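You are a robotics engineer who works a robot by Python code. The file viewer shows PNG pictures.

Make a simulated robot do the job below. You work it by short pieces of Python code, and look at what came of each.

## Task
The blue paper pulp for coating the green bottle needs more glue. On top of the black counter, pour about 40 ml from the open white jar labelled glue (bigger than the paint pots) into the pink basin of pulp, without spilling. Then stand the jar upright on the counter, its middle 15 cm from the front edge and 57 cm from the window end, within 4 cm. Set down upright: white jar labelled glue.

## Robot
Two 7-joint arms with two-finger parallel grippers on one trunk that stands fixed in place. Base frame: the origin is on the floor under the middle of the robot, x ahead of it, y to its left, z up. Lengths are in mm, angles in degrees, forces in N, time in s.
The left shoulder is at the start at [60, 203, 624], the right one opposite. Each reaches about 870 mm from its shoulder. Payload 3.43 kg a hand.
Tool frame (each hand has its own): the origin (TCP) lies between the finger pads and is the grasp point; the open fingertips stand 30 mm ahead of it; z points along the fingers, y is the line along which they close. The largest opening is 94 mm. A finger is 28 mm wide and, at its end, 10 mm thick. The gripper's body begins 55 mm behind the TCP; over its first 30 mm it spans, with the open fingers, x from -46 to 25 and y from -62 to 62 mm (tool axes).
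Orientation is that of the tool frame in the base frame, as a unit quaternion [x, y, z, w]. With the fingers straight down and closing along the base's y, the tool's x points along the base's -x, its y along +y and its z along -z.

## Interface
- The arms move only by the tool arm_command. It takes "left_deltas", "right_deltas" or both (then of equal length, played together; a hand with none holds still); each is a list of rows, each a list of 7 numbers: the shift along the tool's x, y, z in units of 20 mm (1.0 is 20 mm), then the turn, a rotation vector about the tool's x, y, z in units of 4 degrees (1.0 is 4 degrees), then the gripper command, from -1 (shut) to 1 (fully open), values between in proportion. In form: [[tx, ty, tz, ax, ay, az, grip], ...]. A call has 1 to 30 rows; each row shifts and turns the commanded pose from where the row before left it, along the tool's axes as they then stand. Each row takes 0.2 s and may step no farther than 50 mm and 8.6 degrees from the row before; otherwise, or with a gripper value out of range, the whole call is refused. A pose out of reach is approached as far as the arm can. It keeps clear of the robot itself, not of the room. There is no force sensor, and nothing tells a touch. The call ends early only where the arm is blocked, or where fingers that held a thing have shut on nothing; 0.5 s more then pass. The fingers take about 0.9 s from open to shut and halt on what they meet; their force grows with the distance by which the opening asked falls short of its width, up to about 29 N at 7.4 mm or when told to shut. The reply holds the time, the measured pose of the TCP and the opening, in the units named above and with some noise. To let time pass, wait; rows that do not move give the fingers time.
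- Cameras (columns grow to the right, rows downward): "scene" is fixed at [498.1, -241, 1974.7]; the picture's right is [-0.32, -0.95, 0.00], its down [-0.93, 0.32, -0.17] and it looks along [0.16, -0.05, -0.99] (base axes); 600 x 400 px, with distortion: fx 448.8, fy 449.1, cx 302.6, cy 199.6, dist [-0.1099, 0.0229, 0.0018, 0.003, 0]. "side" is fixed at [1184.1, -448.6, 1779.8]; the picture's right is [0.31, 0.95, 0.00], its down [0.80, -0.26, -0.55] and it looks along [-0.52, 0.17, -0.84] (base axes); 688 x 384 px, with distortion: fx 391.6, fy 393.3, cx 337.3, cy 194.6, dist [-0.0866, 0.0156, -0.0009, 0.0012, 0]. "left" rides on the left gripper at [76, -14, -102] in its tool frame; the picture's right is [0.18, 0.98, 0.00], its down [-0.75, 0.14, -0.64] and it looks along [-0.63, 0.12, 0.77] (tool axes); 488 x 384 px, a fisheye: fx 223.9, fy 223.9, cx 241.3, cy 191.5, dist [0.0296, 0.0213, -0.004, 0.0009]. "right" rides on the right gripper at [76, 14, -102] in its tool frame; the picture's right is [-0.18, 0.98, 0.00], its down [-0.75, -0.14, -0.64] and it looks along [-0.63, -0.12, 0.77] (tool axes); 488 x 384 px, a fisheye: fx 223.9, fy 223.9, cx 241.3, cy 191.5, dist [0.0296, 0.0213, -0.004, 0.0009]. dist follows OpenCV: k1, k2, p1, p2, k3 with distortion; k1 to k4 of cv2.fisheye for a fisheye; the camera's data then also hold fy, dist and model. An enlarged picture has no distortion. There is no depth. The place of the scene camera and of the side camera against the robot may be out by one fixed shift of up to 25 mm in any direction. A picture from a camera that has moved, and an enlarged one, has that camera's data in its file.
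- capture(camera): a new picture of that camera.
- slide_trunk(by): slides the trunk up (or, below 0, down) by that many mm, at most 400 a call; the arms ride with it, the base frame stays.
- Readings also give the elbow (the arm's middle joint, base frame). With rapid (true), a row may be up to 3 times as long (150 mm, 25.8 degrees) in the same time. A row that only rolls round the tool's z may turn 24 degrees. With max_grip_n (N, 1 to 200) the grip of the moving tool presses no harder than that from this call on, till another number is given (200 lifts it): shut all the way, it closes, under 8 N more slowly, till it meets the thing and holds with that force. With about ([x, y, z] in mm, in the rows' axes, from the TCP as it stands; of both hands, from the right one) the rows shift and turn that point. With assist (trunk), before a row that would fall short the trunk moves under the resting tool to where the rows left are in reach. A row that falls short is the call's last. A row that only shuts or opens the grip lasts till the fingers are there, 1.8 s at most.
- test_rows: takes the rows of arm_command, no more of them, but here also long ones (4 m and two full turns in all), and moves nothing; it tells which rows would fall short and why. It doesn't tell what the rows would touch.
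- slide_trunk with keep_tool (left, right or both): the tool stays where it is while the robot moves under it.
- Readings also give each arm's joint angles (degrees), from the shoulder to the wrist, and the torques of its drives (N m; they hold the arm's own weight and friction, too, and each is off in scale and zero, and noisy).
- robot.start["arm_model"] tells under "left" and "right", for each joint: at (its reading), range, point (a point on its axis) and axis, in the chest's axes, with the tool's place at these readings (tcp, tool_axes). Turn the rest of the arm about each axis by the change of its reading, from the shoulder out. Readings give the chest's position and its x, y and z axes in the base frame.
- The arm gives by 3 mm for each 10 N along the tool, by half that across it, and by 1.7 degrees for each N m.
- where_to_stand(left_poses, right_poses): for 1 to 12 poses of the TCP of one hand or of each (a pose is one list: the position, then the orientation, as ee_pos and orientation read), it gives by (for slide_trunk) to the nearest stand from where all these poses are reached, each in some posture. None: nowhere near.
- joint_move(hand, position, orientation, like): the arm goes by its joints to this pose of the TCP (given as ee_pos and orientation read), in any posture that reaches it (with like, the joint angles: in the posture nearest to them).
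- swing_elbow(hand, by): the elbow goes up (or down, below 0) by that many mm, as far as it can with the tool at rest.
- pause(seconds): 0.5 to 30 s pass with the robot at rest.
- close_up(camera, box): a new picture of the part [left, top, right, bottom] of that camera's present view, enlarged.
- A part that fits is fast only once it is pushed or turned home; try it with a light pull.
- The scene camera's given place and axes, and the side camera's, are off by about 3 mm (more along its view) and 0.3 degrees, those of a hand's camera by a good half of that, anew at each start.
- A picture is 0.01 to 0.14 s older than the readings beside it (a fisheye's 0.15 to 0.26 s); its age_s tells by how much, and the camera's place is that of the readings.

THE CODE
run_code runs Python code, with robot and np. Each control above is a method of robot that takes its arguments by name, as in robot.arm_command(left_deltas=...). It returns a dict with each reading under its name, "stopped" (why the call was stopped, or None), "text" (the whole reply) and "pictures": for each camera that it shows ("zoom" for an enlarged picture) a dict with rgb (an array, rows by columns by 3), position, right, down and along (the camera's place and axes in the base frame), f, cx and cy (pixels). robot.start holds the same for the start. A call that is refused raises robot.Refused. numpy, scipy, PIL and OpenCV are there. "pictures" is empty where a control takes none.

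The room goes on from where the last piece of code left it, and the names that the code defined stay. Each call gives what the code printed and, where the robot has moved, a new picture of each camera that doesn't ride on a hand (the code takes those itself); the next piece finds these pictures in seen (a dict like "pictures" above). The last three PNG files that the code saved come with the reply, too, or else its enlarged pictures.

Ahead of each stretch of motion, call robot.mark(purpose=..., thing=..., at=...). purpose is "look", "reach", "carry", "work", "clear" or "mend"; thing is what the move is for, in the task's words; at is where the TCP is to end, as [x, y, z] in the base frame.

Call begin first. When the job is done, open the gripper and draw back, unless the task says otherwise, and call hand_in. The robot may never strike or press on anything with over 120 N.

Request:
begin()

```text
The code runs in /workdir/runs/start0.
t: 0.0
left_ee_pos: [423.3, 203.0, 896.7]
left_orientation: [0.0, 1.0, 0.001, -0.001]
left_finger_gap: 94.0
left_joint angles: [-24.0, 11.5, 0.5, 62.7, -19.9, 113.1, 17.7]
left_joint torques: [-4.57, -7.56, 2.5, -5.31, -0.06, -0.08, 0.22]
left_elbow: [154.8, 279.2, 946.8]
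right_ee_pos: [151.3, -474.4, 856.0]
right_orientation: [0.0, 1.0, -0.001, -0.001]
right_finger_gap: 94.2
right_joint angles: [67.2, -27.5, 6.9, 88.6, -6.6, 101.1, -62.8]
right_joint torques: [-0.22, -3.89, 0.75, -5.58, 0.02, -0.01, 0.01]
right_elbow: [15.7, -201.5, 967.9]
trunk travel left (down, up): [-179.0, 71.0]
chest position: [0.3, -0.2, 622.3]
chest axes: [[1.0, 0.0, -0.0012], [0.0, 1.0, 0.0003], [0.0012, -0.0003, 1.0]]
at 0 s; pictures: scene, side
```

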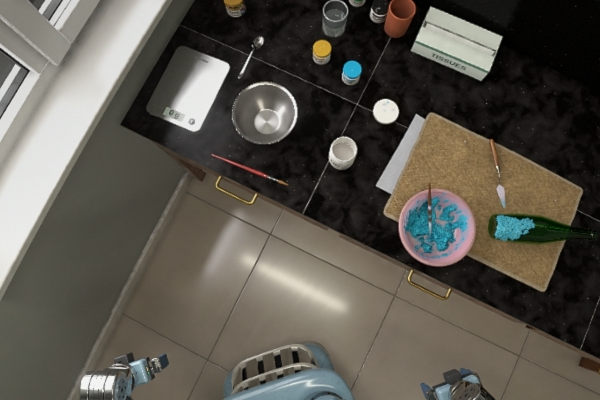

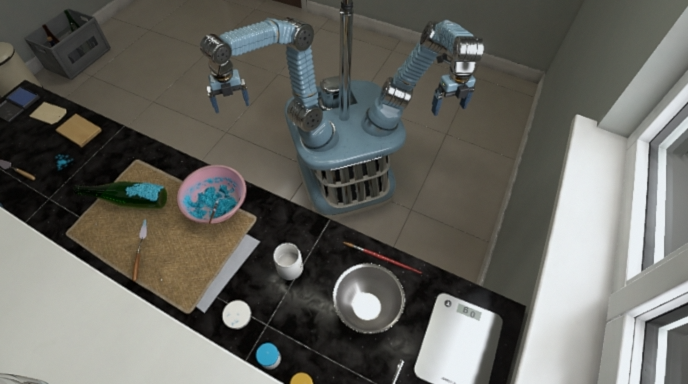

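```python
import numpy as np, cv2, json
from PIL import Image
print(robot.start.keys())
for k,v in robot.start['pictures'].items():
    print(k,{a:(b if a!='rgb' else b.shape) for a,b in v.items()})
print(json.dumps(robot.start['arm_model']))
print([m for m in dir(robot) if not m.startswith('_')])
Z={}
Z['s_jar']=robot.close_up(camera='scene',box=[300,120,390,180])['pictures']['zoom']
Z['d_jar']=robot.close_up(camera='side',box=[240,230,340,290])['pictures']['zoom']
Z['s_bas']=robot.close_up(camera='scene',box=[365,175,515,275])['pictures']['zoom']
for k,v in Z.items():
    print(k,{a:(b if a!='rgb' else b.shape) for a,b in v.items()})
```

```text
dict_keys(['stopped', 'text', 't', 'left_ee_pos', 'left_orientation', 'left_finger_gap', 'left_joint angles', 'left_joint torques', 'left_elbow', 'right_ee_pos', 'right_orientation', 'right_finger_gap', 'right_joint angles', 'right_joint torques', 'right_elbow', 'trunk travel left (down, up)', 'chest position', 'chest axes', 'pictures', 'arm_model'])
scene {'position': array([ 498.1, -241. , 1974.7]), 'right': array([-0.3222, -0.9467,  0.    ]), 'down': array([-0.9333,  0.3177, -0.1676]), 'along': array([ 0.1587, -0.054 , -0.9859]), 'f': 448.8, 'cx': 302.6, 'cy': 199.6, 'fy': 449.1, 'dist': array([-0.1099,  0.0229,  0.0018,  0.003 ,  0.    ]), 'model': 'radial', 'age_s': 0.104, 'rgb': (400, 600, 3)}
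right {'position': array([  75.6, -459. ,  958.4]), 'right': array([ 1.833e-01,  9.830e-01, -7.000e-04]), 'down': array([ 0.7546, -0.1402,  0.641 ]), 'along': array([ 0.6301, -0.1181, -0.7676]), 'f': 223.9, 'cx': 241.3, 'cy': 191.5, 'fy': 223.9, 'dist': array([ 0.0296,  0.0213, -0.004 ,  0.0009]), 'model': 'fisheye', 'age_s': 0.203, 'rgb': (384, 488, 3)}
left {'position': array([347.8, 187.8, 998.7]), 'right': array([-1.850e-01,  9.827e-01, -4.000e-04]), 'down': array([0.7538, 0.1422, 0.6415]), 'along': array([ 0.6305,  0.1184, -0.7671]), 'f': 223.9, 'cx': 241.3, 'cy': 191.5, 'fy': 223.9, 'dist': array([ 0.0296,  0.0213, -0.004 ,  0.0009]), 'model': 'fisheye', 'age_s': 0.225, 'rgb': (384, 488, 3)}
side {'position': array([1184.1, -448.6, 1779.8]), 'right': array([0.3078, 0.9515, 0.    ]), 'down': array([ 0.7958, -0.2574, -0.5482]), 'along': array([-0.5215,  0.1687, -0.8364]), 'f': 391.6, 'cx': 337.3, 'cy': 194.6, 'fy': 393.3, 'dist': array([-0.0866,  0.0156, -0.0009,  0.0012,  0.    ]), 'model': 'radial', 'age_s': 0.113, 'rgb': (384, 688, 3)}
{"left": {"at": [-23.99, 11.49, 0.47, 62.69, -19.95, 113.1, 17.73], "range": [[-129.0, 129.0], [-84.0, 118.0], [-147.0, 147.0], [2.0, 147.0], [-164.0, 164.0], [-115.0, 115.0], [-172.0, 172.0]], "point": [[59.4, 147.5, -151.0], [59.2, 203.0, 1.1], [77.9, 229.8, 98.7], [153.9, 275.9, 324.9], [233.5, 263.5, 396.3], [422.1, 203.2, 481.2], [422.2, 203.2, 411.2]], "axis": [[-0.0011, 0.3432, 0.9393], [0.407, 0.8581, -0.3131], [-0.1808, -0.2603, -0.9485], [0.4143, 0.8544, -0.3135], [-0.8755, 0.2801, -0.3937], [0.3046, 0.9525, 0.0001], [-0.0015, 0.0003, 1.0]], "slides": [false, false, false, false, false, false, false], "tcp": [422.4, 203.1, 276.2], "tool_axes": [[-1.0, 0.0001, -0.0015], [0.0001, 1.0, -0.0003], [0.0015, -0.0003, -1.0]]}, "right":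 {"at": [67.16, -27.55, 6.91, 88.63, -6.63, 101.09, -62.83], "range": [[-129.0, 129.0], [-84.0, 118.0], [-147.0, 147.0], [2.0, 147.0], [-164.0, 164.0], [-115.0, 115.0], [-172.0, 172.0]], "point": [[59.4, -147.2, -150.9], [59.2, -202.6, 1.2], [40.6, -192.6, 102.0], [13.7, -201.4, 343.3], [52.1, -285.6, 398.5], [148.6, -473.7, 440.1], [148.7, -473.7, 370.1]], "axis": [[0.0011, 0.3426, -0.9395], [0.9215, 0.3646, 0.1341], [-0.1807, 0.0967, 0.9788], [0.8734, 0.4733, 0.1145], [0.4478, -0.873, 0.1933], [0.8897, 0.4566, 0.0011], [0.0014, -0.0003, -1.0]], "slides": [false, false, false, false, false, false, false], "tcp": [148.9, -473.7, 235.1], "tool_axes": [[-1.0, 0.0, -0.0014], [0.0, 1.0, -0.0003], [0.0014, -0.0003, -1.0]]}}
['Refused', 'start']
s_jar {'position': array([ 498.1, -241. , 1974.7]), 'right': array([-0.3222, -0.9467,  0.    ]), 'down': array([-0.9333,  0.3177, -0.1676]), 'along': array([ 0.1587, -0.054 , -0.9859]), 'f': 2932.7, 'cx': 21.3, 'cy': 523.7, 'age_s': 0.104, 'rgb': (396, 600, 3)}
d_jar {'position': array([1184.1, -448.6, 1779.8]), 'right': array([0.3078, 0.9515, 0.    ]), 'down': array([ 0.7958, -0.2574, -0.5482]), 'along': array([-0.5215,  0.1687, -0.8364]), 'f': 2459.2, 'cx': 644.8, 'cy': -221.4, 'age_s': 0.113, 'rgb': (382, 688, 3)}
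s_bas {'position': array([ 498.1, -241. , 1974.7]), 'right': array([-0.3222, -0.9467,  0.    ]), 'down': array([-0.9333,  0.3177, -0.1676]), 'along': array([ 0.1587, -0.054 , -0.9859]), 'f': 1735.9, 'cx': -241.1, 'cy': 97.9, 'age_s': 0.104, 'rgb': (396, 600, 3)}
at 0 s; pictures: 002_zoom.png, 003_zoom.png, 004_zoom.png
```

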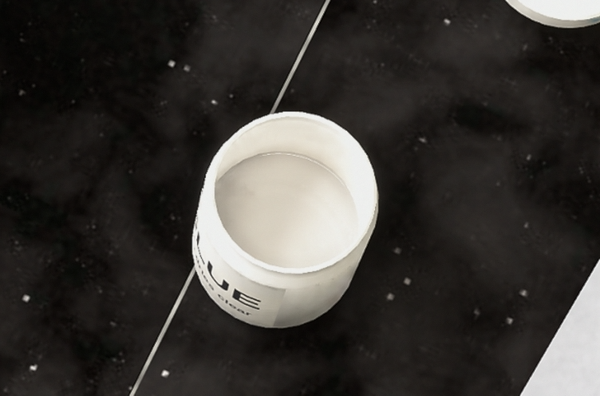

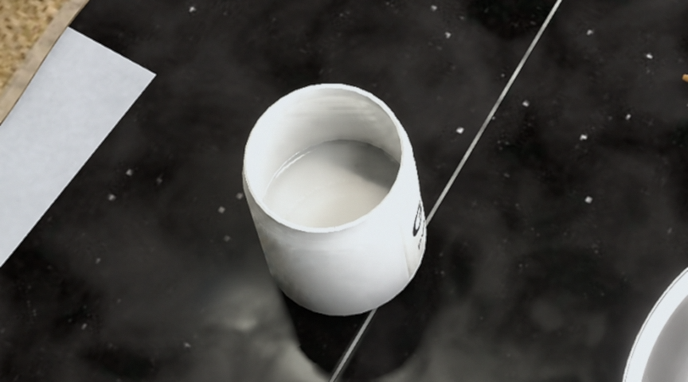

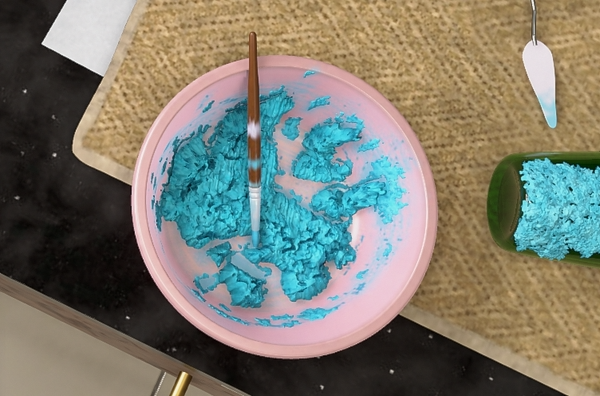

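```python
Z['d_bas']=robot.close_up(camera='side',box=[150,155,280,235])['pictures']['zoom']
P=robot.start['pictures']
def up(p,name,s=2):
    im=Image.fromarray(p['rgb'] if isinstance(p,dict) else p); im=im.resize((im.width*s,im.height*s),Image.LANCZOS); im.save(name)
up(P['left'],'l.png');up(P['right'],'r.png');up(Z['d_bas'],'db.png')
```

```text
at 0 s; pictures: l.png, r.png, db.png
```

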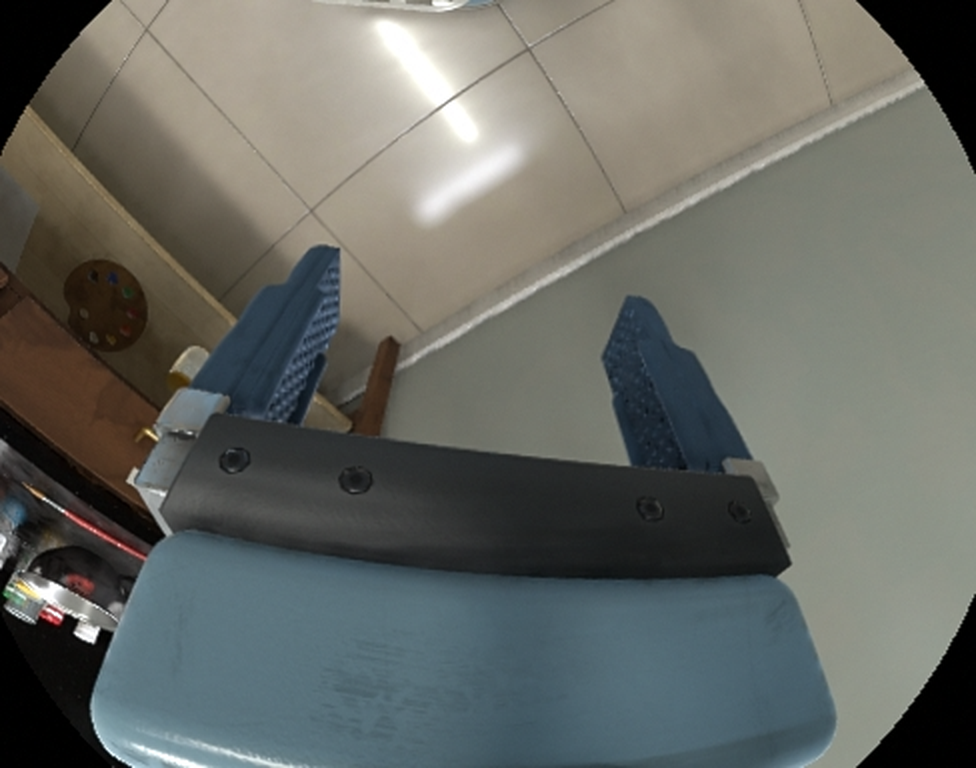

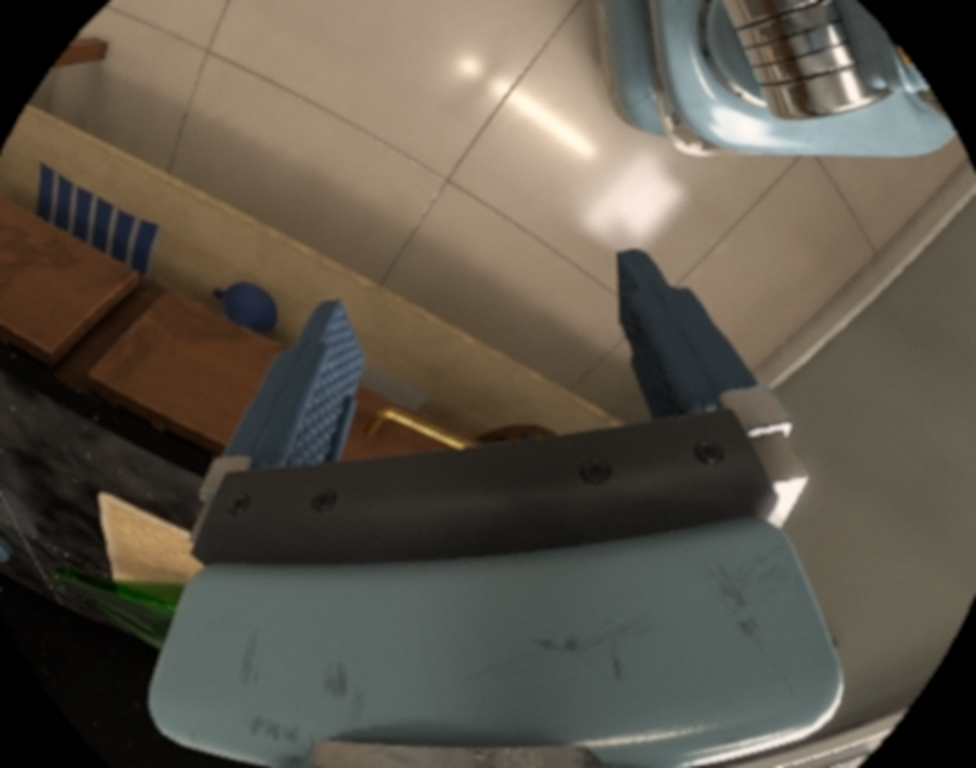

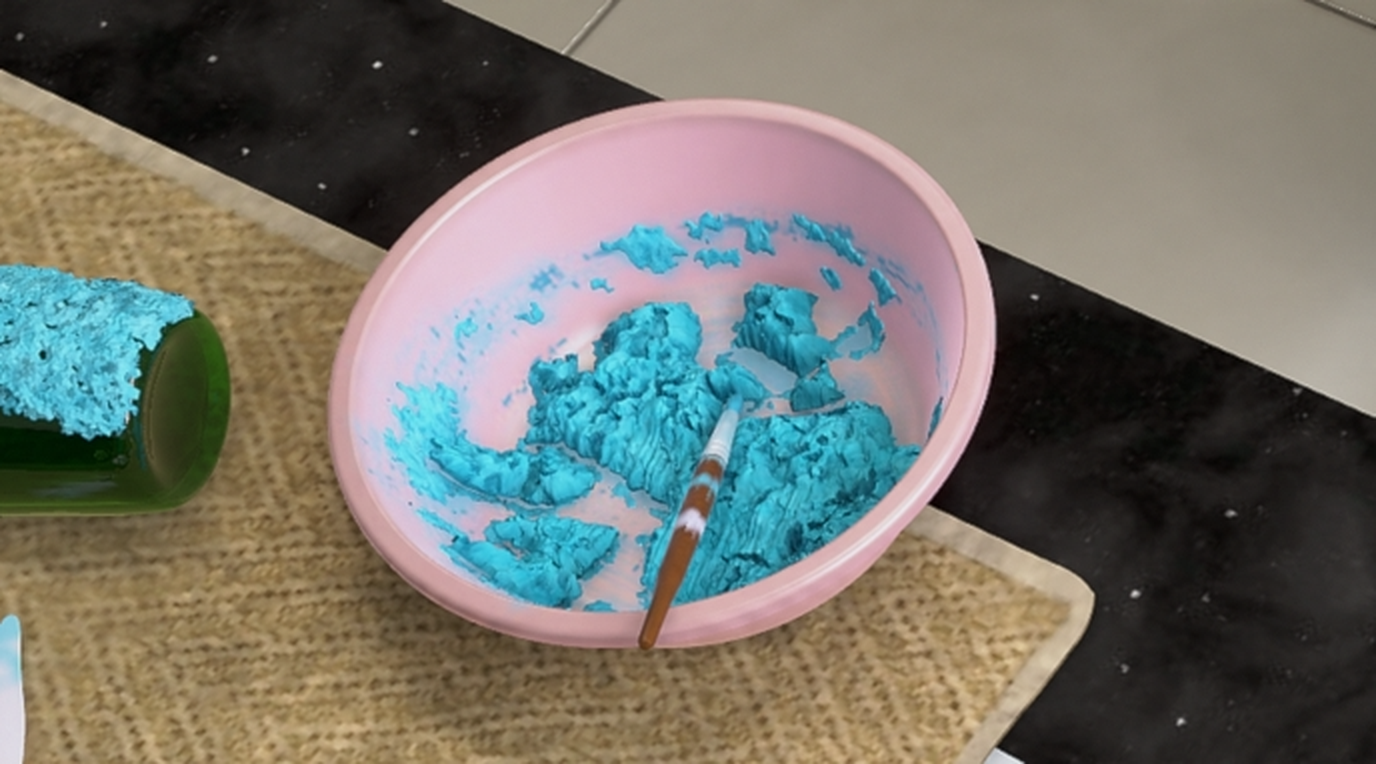

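```python
from scipy.spatial.transform import Rotation as Rot, Slerp
from scipy.optimize import least_squares
np.set_printoptions(precision=2,suppress=True,linewidth=150)
def camR(p): return np.array([p['right'],p['down'],p['along']],float).T
def Kof(p): return np.array([[p['f'],0,p['cx']],[0,p.get('fy',p['f']),p['cy']],[0,0,1.]])
def ray(p,uv):
    uv=np.array(uv,float).reshape(-1,1,2)
    m=p.get('model')
    if m=='fisheye': n=cv2.fisheye.undistortPoints(uv,Kof(p),np.array(p['dist'],float))
    elif m=='radial': n=cv2.undistortPointsIter(uv,Kof(p),np.array(p['dist'],float),None,None,(3,100,1e-9))
    else: n=(uv-[p['cx'],p['cy']])/p['f']
    n=n.reshape(-1,2); d=np.c_[n,np.ones(len(n))]@camR(p).T
    return d/np.linalg.norm(d,axis=1)[:,None]
def proj(p,X,sh=0):
    X=np.array(X,float).reshape(-1,3); c=(X-(np.array(p['position'])+sh))@camR(p)
    m=p.get('model')
    if m=='fisheye':
        r=np.hypot(c[:,0],c[:,1]); th=np.arctan2(r,c[:,2]); k=p['dist']
        td=th*(1+k[0]*th**2+k[1]*th**4+k[2]*th**6+k[3]*th**8)
        return np.c_[p['f']*td*c[:,0]/r+p['cx'],p['fy']*td*c[:,1]/r+p['cy']]
    if m=='radial':
        return cv2.projectPoints(c,np.zeros(3),np.zeros(3),Kof(p),np.array(p['dist'],float))[0].reshape(-1,2)
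    return c[:,:2]/c[:,2:]*p['f']+[p['cx'],p['cy']]
def onz(p,uv,z,sh=0):
    d=ray(p,uv); o=np.array(p['position'])+sh
    return o+d*((z-o[2])/d[:,2])[:,None]
def tri(*obs):
    A=np.zeros((3,3));b=np.zeros(3);L=[]
    for p,uv in obs:
        d=ray(p,uv)[0];M=np.eye(3)-np.outer(d,d);A+=M;b+=M@p['position'];L.append((M,p['position']))
    X=np.linalg.solve(A,b);return X,[round(float(np.linalg.norm(M@(X-o))),2) for M,o in L]
def zoom(cam,box,name=None,s=2):
    z=robot.close_up(camera=cam,box=box)['pictures']['zoom']
    if name: Z[name]=z; up(z,name+'.png',s)
    return z
zoom('scene',[100,80,220,160],'s_cor');zoom('side',[440,270,560,340],'d_cor');zoom('side',[180,50,300,120],'d_rg');
```

```text
at 0 s; pictures: s_cor.png, d_cor.png, d_rg.png
```

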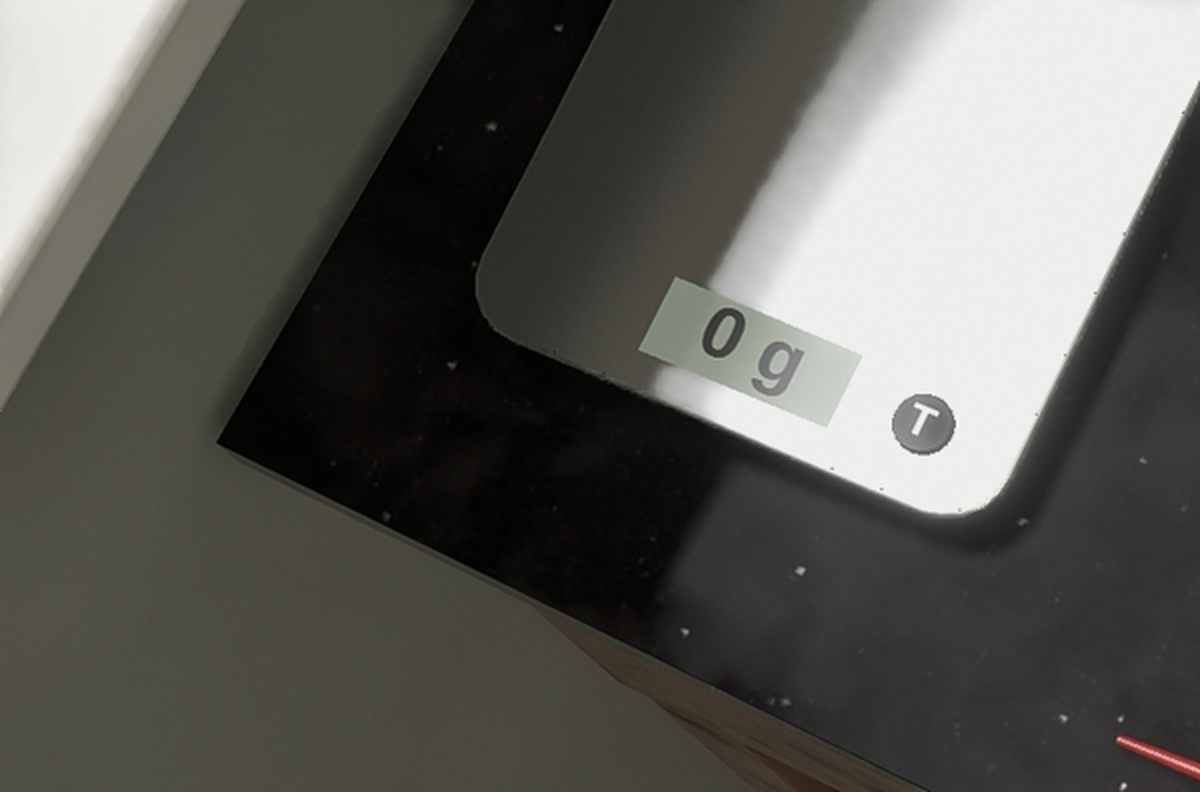

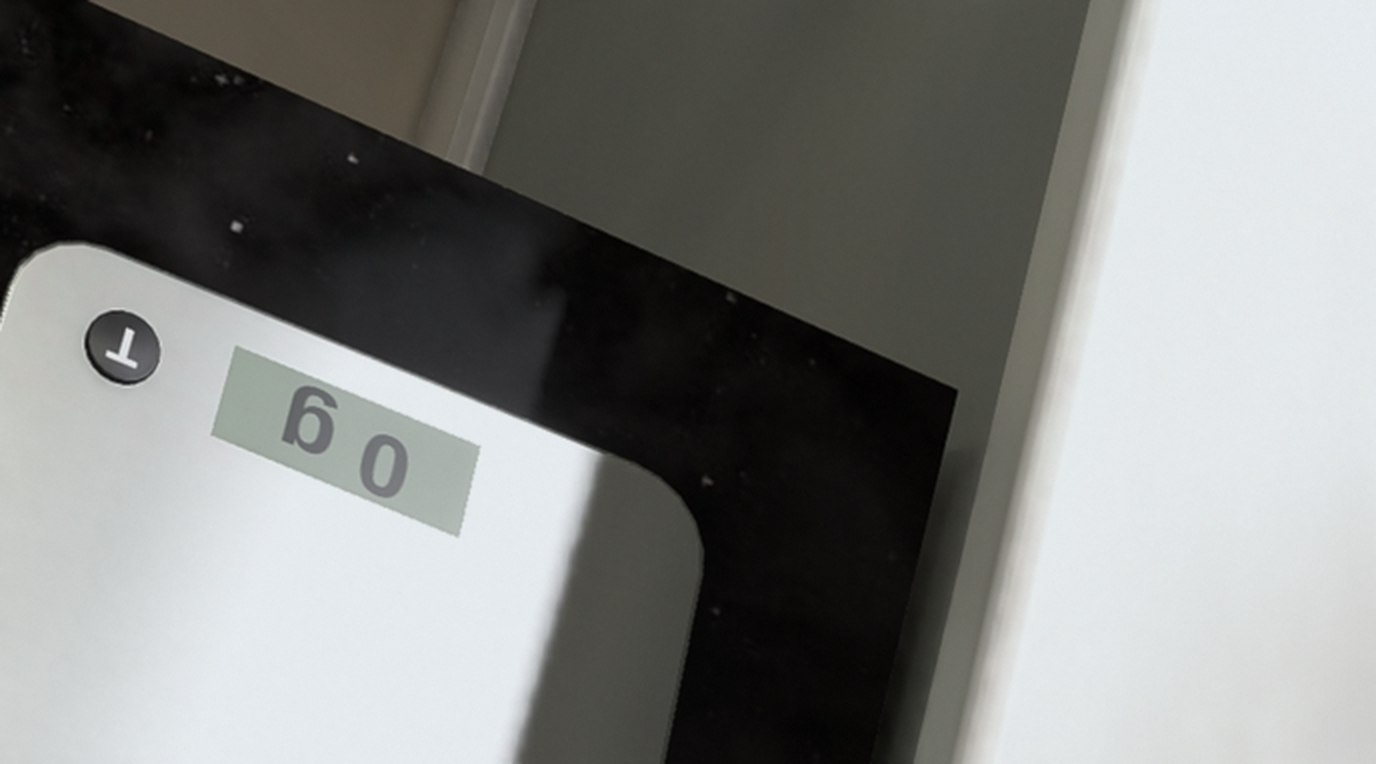

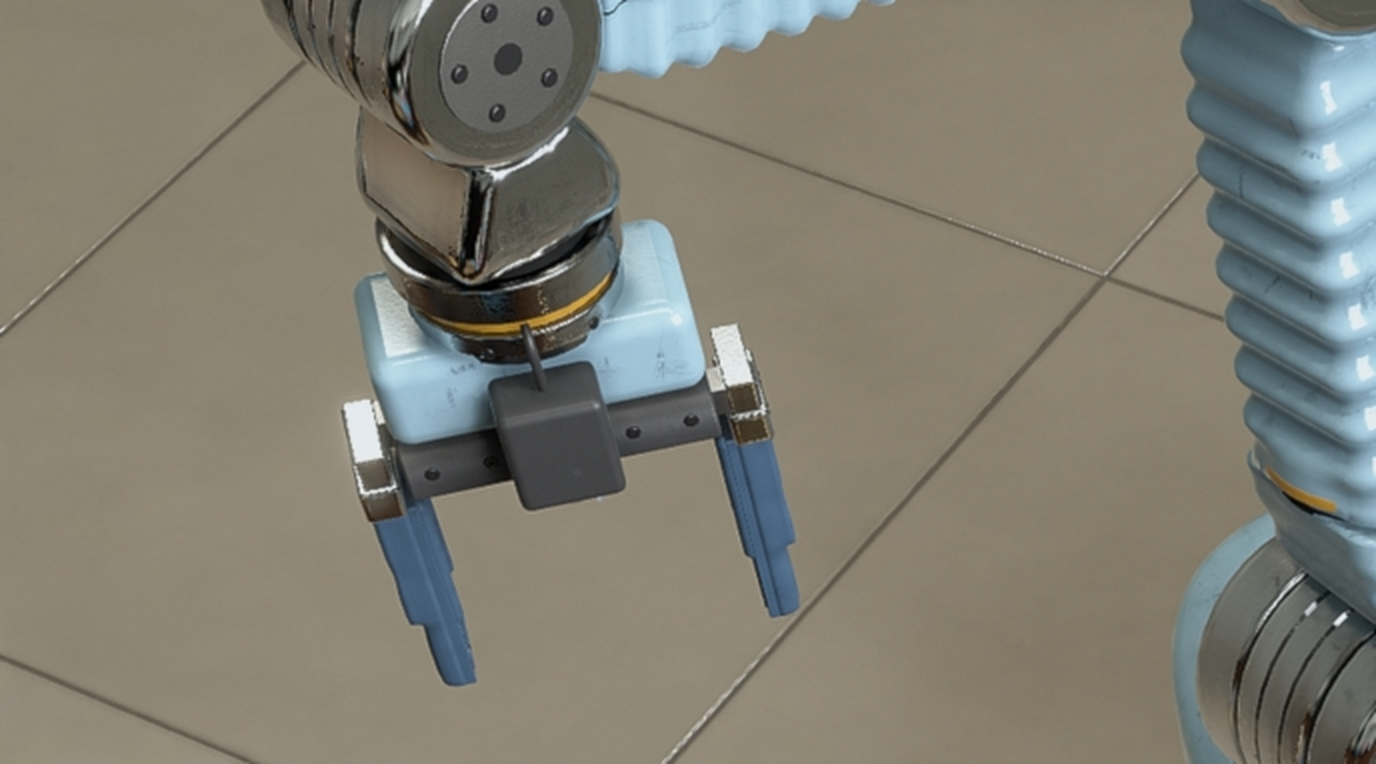

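```python
def h(u,v,s=2): return ((u+.5)/s-.5,(v+.5)/s-.5)
for n,a,b in [('corner',(217,442),(958,390)),('sp1',(801,570),(236,227)),('sp2',(685,632),(352,158)),('sp3',(452,365),(707,481)),('sp4',(386,516),(731,297)),('T',(923,423),(122,347)),('disp',(861,355),(211,435)),('disp2',(676,277),(459,537))]:
    print(n,tri((Z['s_cor'],h(*a)),(Z['d_cor'],h(*b))))
zoom('side',[405,60,505,120],'d_lg');zoom('scene',[90,340,180,400],'s_lg');zoom('scene',[405,340,495,400],'s_rg');
```

```text
corner (array([1050.53,  106.88,  805.46]), [2.7, 2.7])
sp1 (array([959.23, -42.39, 805.7 ]), [2.55, 2.55])
sp2 (array([952.14,  -5.79, 805.53]), [2.67, 2.67])
sp3 (array([1051.07,   36.24,  805.94]), [2.63, 2.63])
sp4 (array([1013.12,   66.3 ,  805.72]), [2.75, 2.75])
T (array([982.08, -90.8 , 825.49]), [2.56, 2.56])
disp (array([1007.62,  -79.76,  824.51]), [2.71, 2.71])
disp2 (array([1047.12,  -35.89,  824.9 ]), [2.42, 2.42])
at 0 s; pictures: d_lg.png, s_lg.png, s_rg.png
```

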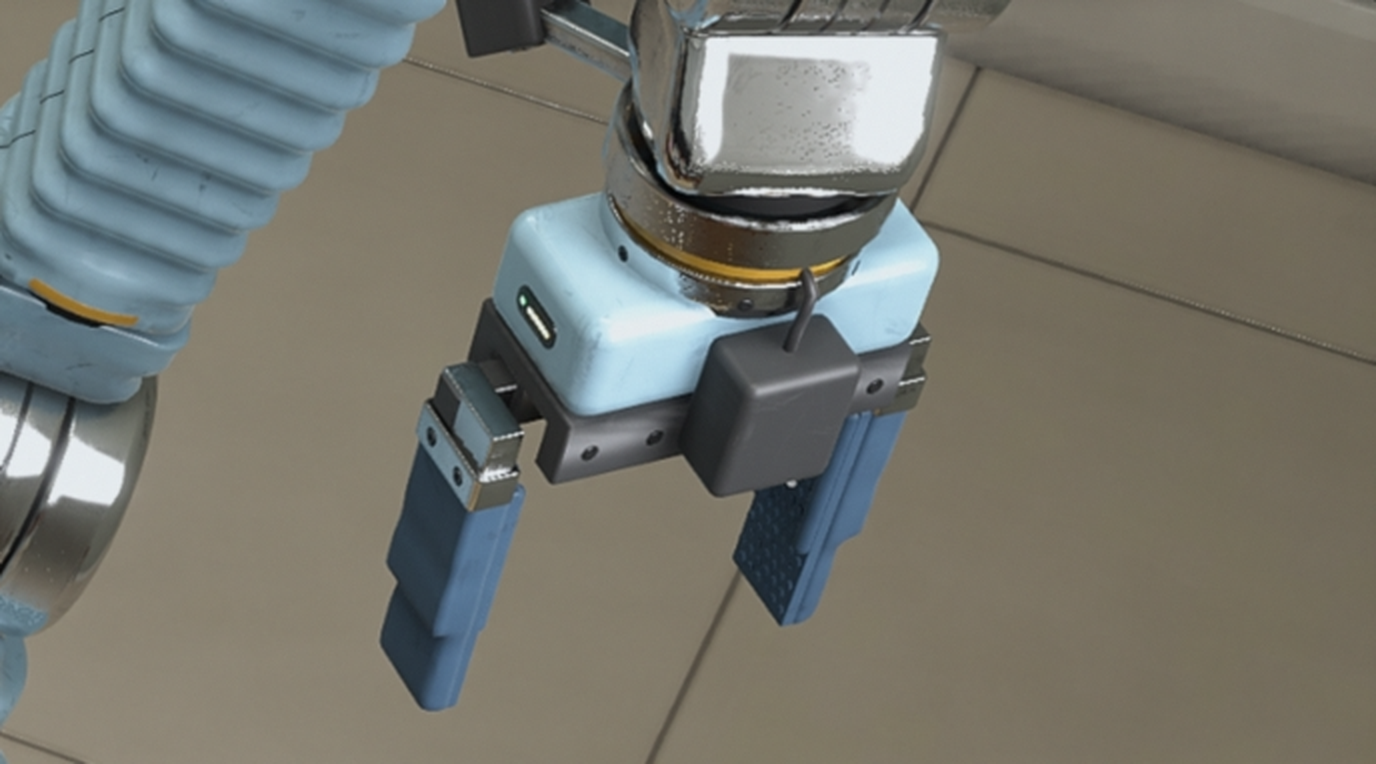

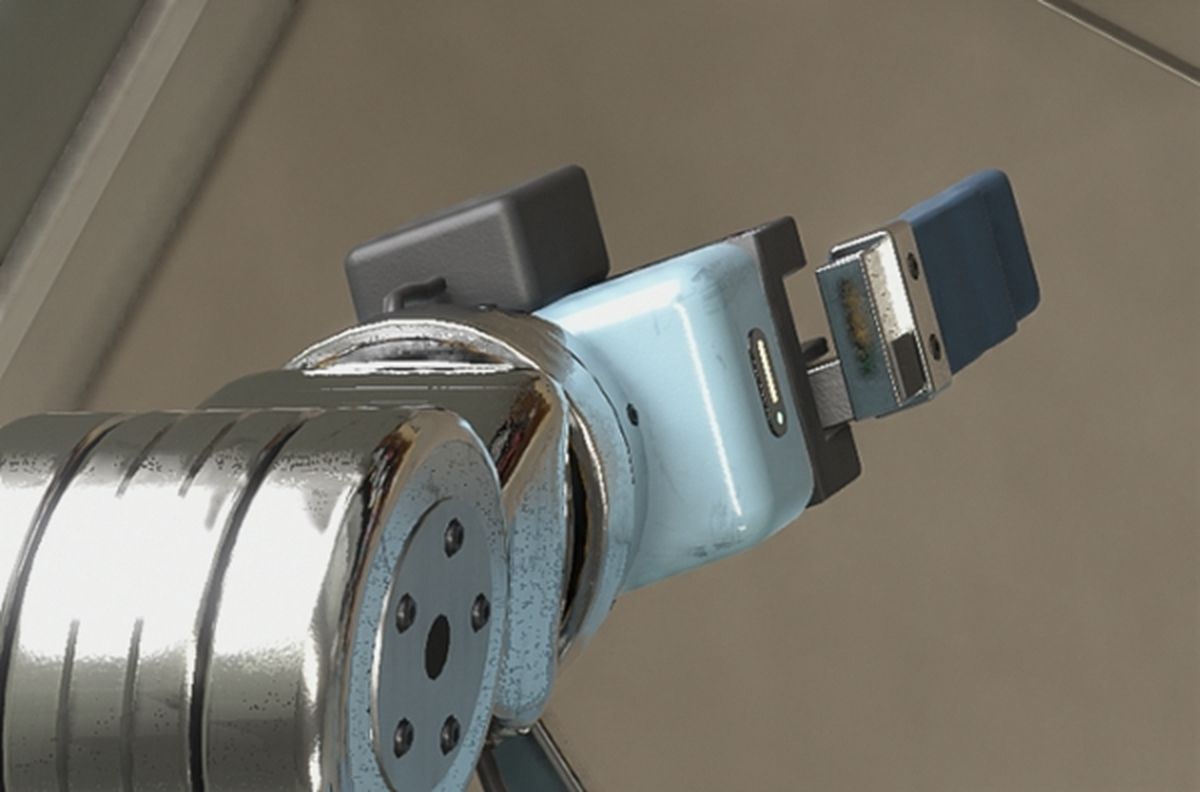

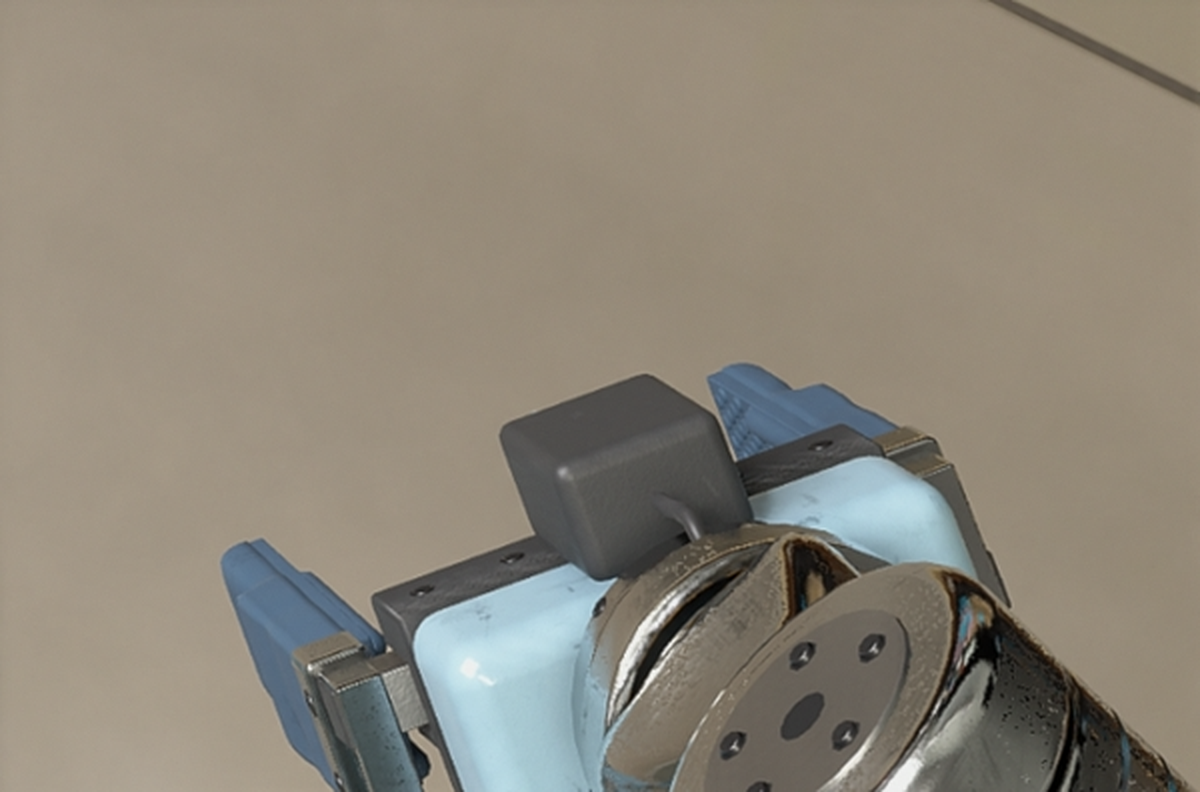

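```python
up(Z['s_jar'],'a.png');up(Z['d_jar'],'b.png');up(Z['s_bas'],'c.png')
```

```text
at 0 s; pictures: a.png, b.png, c.png
```

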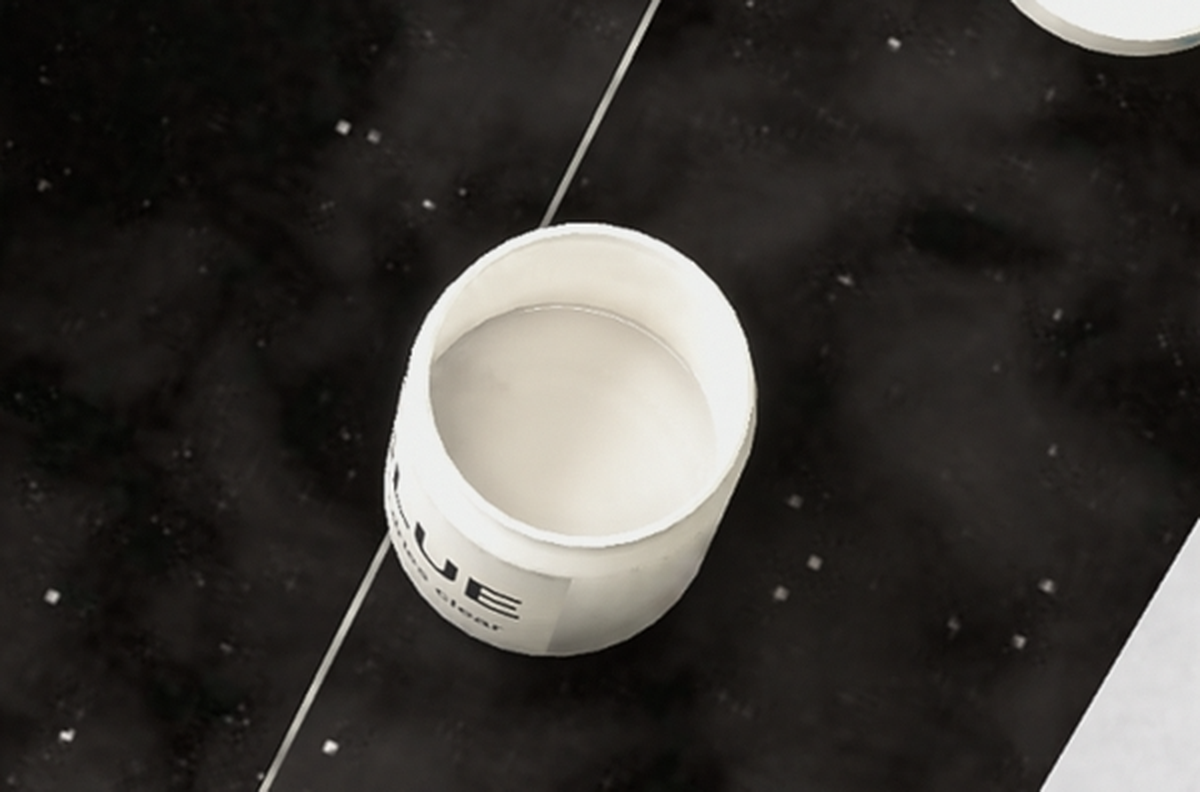

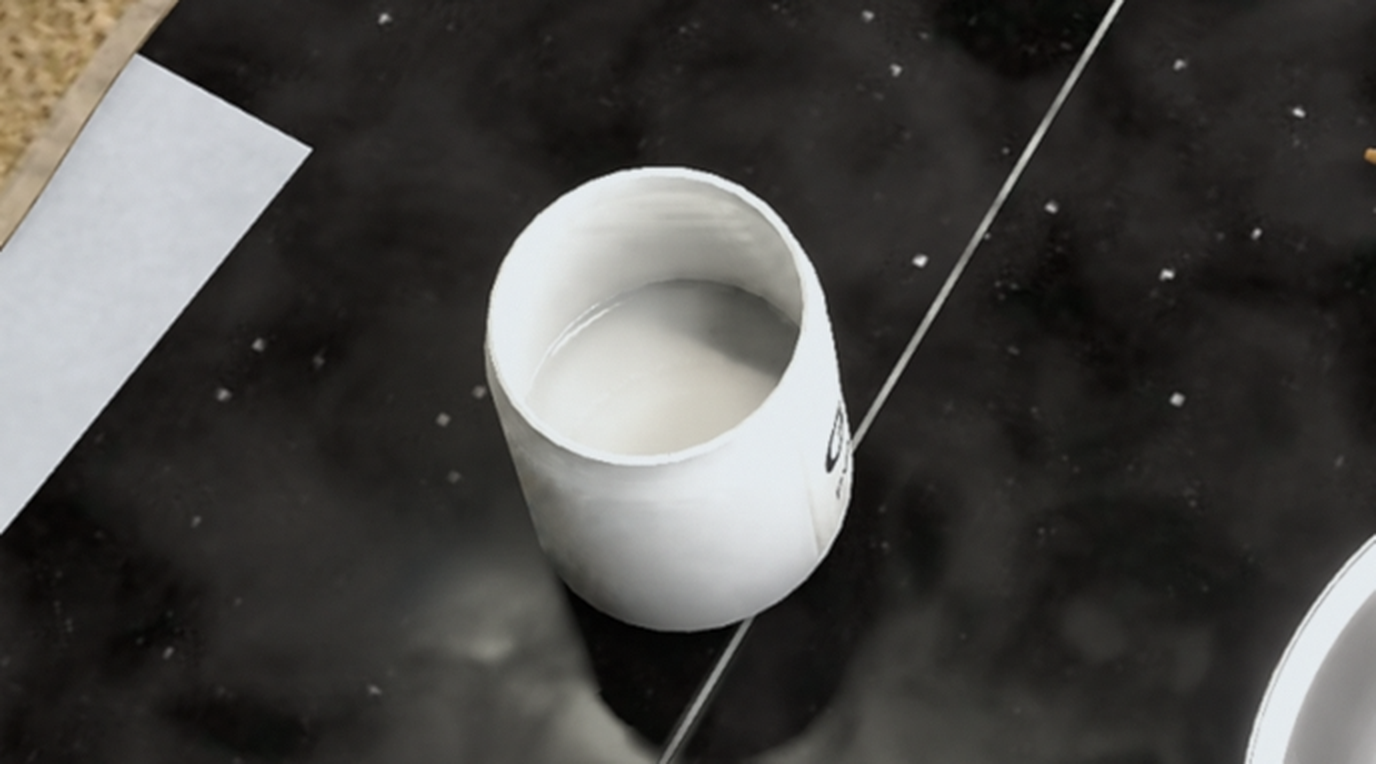

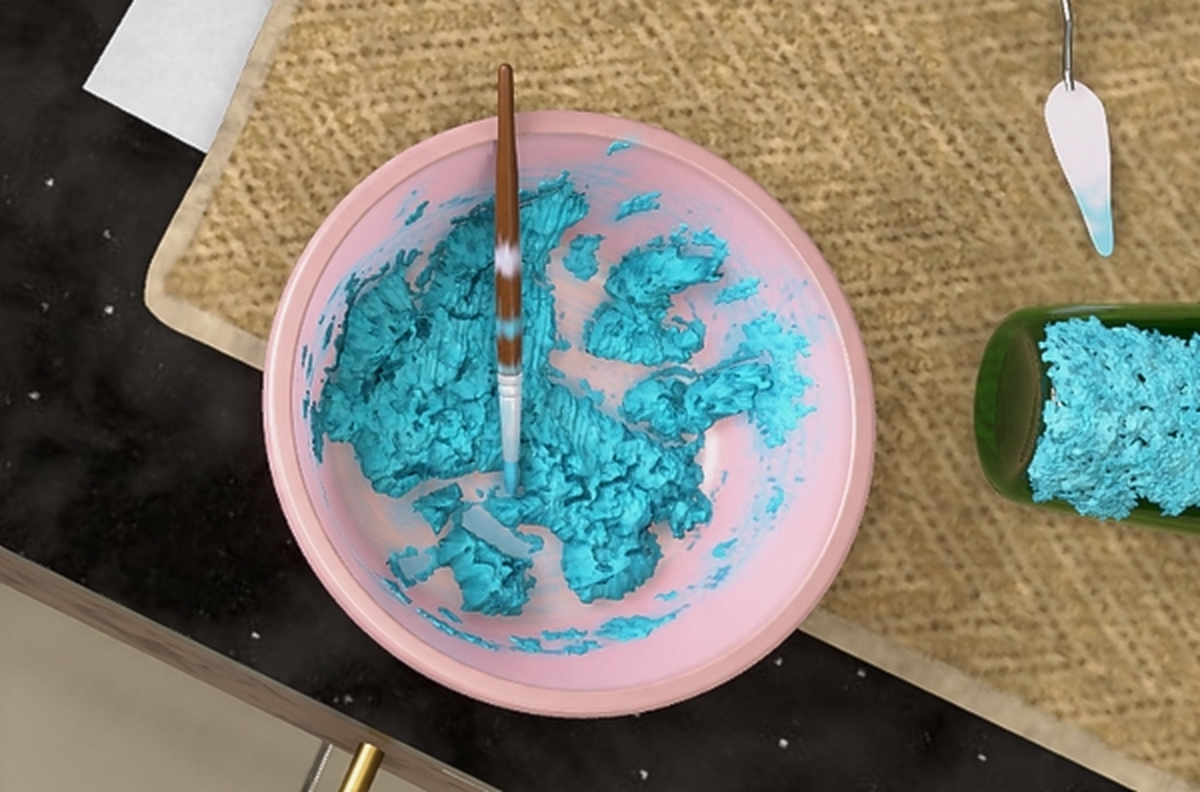

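```python
S0=robot.start
def pose(r,hand): return np.array(r[hand+'_ee_pos'],float),Rot.from_quat(r[hand+'_orientation'])
def T(hand,pt,r=S0):
    p,R=pose(r,hand);return p+R.apply(pt)
known=[('d_rg',(443,685),T('right',[-14,-57,30])),('d_rg',(477,682),T('right',[-14,-47,30])),('d_rg',(770,617),T('right',[-14,47,30])),('d_rg',(800,611),T('right',[-14,57,30])),
('s_rg',(220,553),T('right',[-14,57,30])),('s_rg',(263,538),T('right',[-14,47,30])),('s_rg',(708,376),T('right',[-14,-47,30])),('s_rg',(751,361),T('right',[-14,-57,30])),
('d_lg',(421,713),T('left',[-14,-57,30])),('d_lg',(457,707),T('left',[-14,-47,30])),('d_lg',(378,643),T('left',[14,-57,30])),('d_lg',(780,626),T('left',[-14,47,30])),('d_lg',(733,558),T('left',[14,47,30])),('d_lg',(812,620),T('left',[-14,57,30])),
('s_lg',(1004,166),T('left',[-14,-57,30])),('s_lg',(1044,303),T('left',[14,-57,30]))]
pairs=[('s_cor',a,'d_cor',b) for a,b in [((217,442),(958,390)),((801,570),(236,227)),((685,632),(352,158)),((452,365),(707,481))]]
pairs+=[('s_jar',a,'d_jar',b) for a,b in [((330,746),(920,261)),((52,597),(1177,399)),((67,735),(1167,274)),((815,563),(443,419)),((1047,585),(223,395)),((1019,641),(259,345))]]
pairs+=[('s_bas',a,'d_bas',b) for a,b in [((784,743),(377,65)),((861,673),(245,151)),((109,310),(1135,594)),((50,182),(1181,721)),((255,635),(1034,297))]]
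pairs+=[('s_bas',(83,89),'d_jar',(313,149))]
for a,b,c,d in pairs: print(a,b,tri((Z[a],h(*b)),(Z[c],h(*d))))
for n,uv,X in known:
    p=Z[n];dist=(X-p['position'])@p['along'];print(n,(np.array(h(*uv))-proj(p,X)[0])*dist/p['f'])
```

```text
s_cor (217, 442) (array([1050.53,  106.88,  805.46]), [2.7, 2.7])
s_cor (801, 570) (array([959.23, -42.39, 805.7 ]), [2.55, 2.55])
s_cor (685, 632) (array([952.14,  -5.79, 805.53]), [2.67, 2.67])
s_cor (452, 365) (array([1051.07,   36.24,  805.94]), [2.63, 2.63])
s_jar (330, 746) (array([ 725.99, -382.48,  805.9 ]), [2.02, 2.02])
s_jar (52, 597) (array([ 773.76, -338.95,  805.82]), [2.1, 2.1])
s_jar (67, 735) (array([ 745.38, -332.47,  805.92]), [2.06, 2.06])
s_jar (815, 563) (array([ 730.28, -488.96,  806.24]), [1.73, 1.73])
s_jar (1047, 585) (array([ 710.61, -532.31,  806.46]), [1.72, 1.72])
s_jar (1019, 641) (array([ 701.46, -522.8 ,  806.2 ]), [1.68, 1.68])
s_bas (784, 743) (array([ 379.92, -644.25,  878.19]), [23.89, 23.89])
s_bas (861, 673) (array([ 390.91, -685.13,  864.53]), [28.08, 28.08])
s_bas (109, 310) (array([ 584.17, -484.36,  805.14]), [1.92, 1.92])
s_bas (50, 182) (array([ 631.96, -480.33,  806.24]), [1.8, 1.8])
s_bas (255, 635) (array([ 465.55, -492.59,  804.5 ]), [2.07, 2.07])
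s_bas (83, 89) (array([ 658.85, -502.33,  805.55]), [1.69, 1.69])
d_rg [-20.61  -9.33]
d_rg [-19.72  -8.09]
d_rg [-18.65  -8.54]
d_rg [-18.78  -8.32]
s_rg [16.88  8.88]
s_rg [16.19  9.26]
s_rg [18.38  8.49]
s_rg [17.79  8.84]
d_lg [-22.38  -5.79]
d_lg [-22.03  -5.12]
d_lg [-21.52  -4.96]
d_lg [-21.64  -5.51]
d_lg [-20.92  -4.67]
d_lg [-22.1   -4.89]
s_lg [14.6   5.87]
s_lg [14.96  5.5 ]
at 0 s; pictures: none, as the robot has not moved
```

```python
pairs=[p for p in pairs if p[1] not in [(784,743),(861,673)]]
def adj(p,which,x):
    q=dict(p);o=3 if which=='s' else 9
    q['position']=np.array(p['position'])+x[:3]+x[o:o+3]
    R=Rot.from_rotvec(np.radians(x[o+3:o+6]))
    for k in('right','down','along'): q[k]=R.apply(p[k])
    return q
def res(x):
    r=[x[:3]/20,x[3:6]/3,x[6:9]/.3,x[9:12]/3,x[12:15]/.3]
    for n,uv,X in known:
        p=adj(Z[n],n[0],x);dist=(X-p['position'])@p['along'];r.append((np.array(h(*uv))-proj(p,X)[0])*dist/p['f']/1.2)
    for a,b,c,d in pairs:
        r.append((onz(adj(Z[a],'s',x),h(*b),x[15])-onz(adj(Z[c],'d',x),h(*d),x[15]))[0,:2]/.4)
    return np.concatenate(r)
sol=least_squares(res,np.r_[np.zeros(15),805]);CX=sol.x;print(CX,sol.cost);print(np.sqrt(np.diag(np.linalg.inv(sol.jac.T@sol.jac))))
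print(sol.fun)
def C(n): return adj(Z[n],n[0],CX)
SC=adj(P['scene'],'s',CX);SD=adj(P['side'],'d',CX)
ZT=CX[15]
for a,b,c,d in pairs: print(a,b,tri((C(a),h(*b)),(C(c),h(*d))))
```

```text
[ 14.1   12.16  -3.38  -0.96  -1.68  -0.76   0.16   0.1    0.21   1.28   1.95   0.68   0.27   0.02   0.11 799.57] 6.973282883091224
[3.   3.25 2.58 2.51 2.51 2.27 0.13 0.13 0.06 2.5  2.51 2.28 0.1  0.11 0.08 1.44]
[ 0.71  0.61 -0.17 -0.32 -0.56 -0.25  0.52  0.33  0.7   0.43  0.65  0.23  0.91  0.07  0.37 -0.85 -0.49 -0.1   0.5   0.87 -0.29  0.77 -0.15  0.01
  0.2  -0.62  0.5   0.67 -0.35  0.12 -0.08 -0.67 -0.2  -0.35  0.32 -0.02  0.44  0.28 -0.45  0.8   0.2  -0.08  0.02  0.09  0.05  0.44 -0.36 -0.3
 -0.35 -0.04  0.16  0.1   0.44  0.07 -0.17  0.2   0.22 -0.08  0.45  0.31 -0.01 -0.05 -0.25  0.31 -0.07 -0.05 -0.3  -0.36  0.34  0.97 -0.52 -0.29
  0.8  -0.69 -0.42]
s_cor (217, 442) (array([1062.76,  125.8 ,  799.49]), [0.08, 0.08])
s_cor (801, 570) (array([971.45, -24.34, 799.52]), [0.03, 0.03])
s_cor (685, 632) (array([964.24,  12.35, 799.53]), [0.08, 0.08])
s_cor (452, 365) (array([1063.48,   54.92,  799.65]), [0.02, 0.02])
s_jar (330, 746) (array([ 738.37, -366.23,  799.65]), [0.05, 0.05])
s_jar (52, 597) (array([ 786.13, -322.46,  799.45]), [0.08, 0.08])
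s_jar (67, 735) (array([ 757.67, -316.04,  799.74]), [0.02, 0.02])
s_jar (815, 563) (array([ 742.95, -472.99,  799.58]), [0.05, 0.05])
s_jar (1047, 585) (array([ 723.37, -516.49,  799.75]), [0.0, 0.0])
s_jar (1019, 641) (array([ 714.18, -506.97,  799.59]), [0.06, 0.06])
s_bas (109, 310) (array([ 596.64, -468.7 ,  799.32]), [0.05, 0.05])
s_bas (50, 182) (array([ 644.46, -464.56,  800.18]), [0.05, 0.05])
s_bas (255, 635) (array([ 478.  , -477.22,  799.29]), [0.14, 0.14])
s_bas (83, 89) (array([ 671.44, -486.55,  799.25]), [0.11, 0.11])
at 0 s; pictures: none, as the robot has not moved
```

```python
def zavg(cam,box,n=6):
    zs=[robot.close_up(camera=cam,box=box)['pictures']['zoom'] for _ in range(n)]
    z=dict(zs[0]);z['avg']=np.mean([q['rgb'].astype(float) for q in zs],0);z['rgb']=z['avg'].round().astype(np.uint8);return z
Z['s_j2']=zavg('scene',[311,133,374,175]);Z['d_j2']=zavg('side',[248,238,330,284])
def enh(z,name,lo=150,hi=255,s=2):
    a=z.get('avg',z['rgb']).astype(float);up((np.clip((a-lo)/(hi-lo),0,1)**1.5*255).astype(np.uint8),name,s)
enh(Z['s_j2'],'a.png',120);enh(Z['d_j2'],'b.png',100)
```

```text
at 0 s; pictures: a.png, b.png
```

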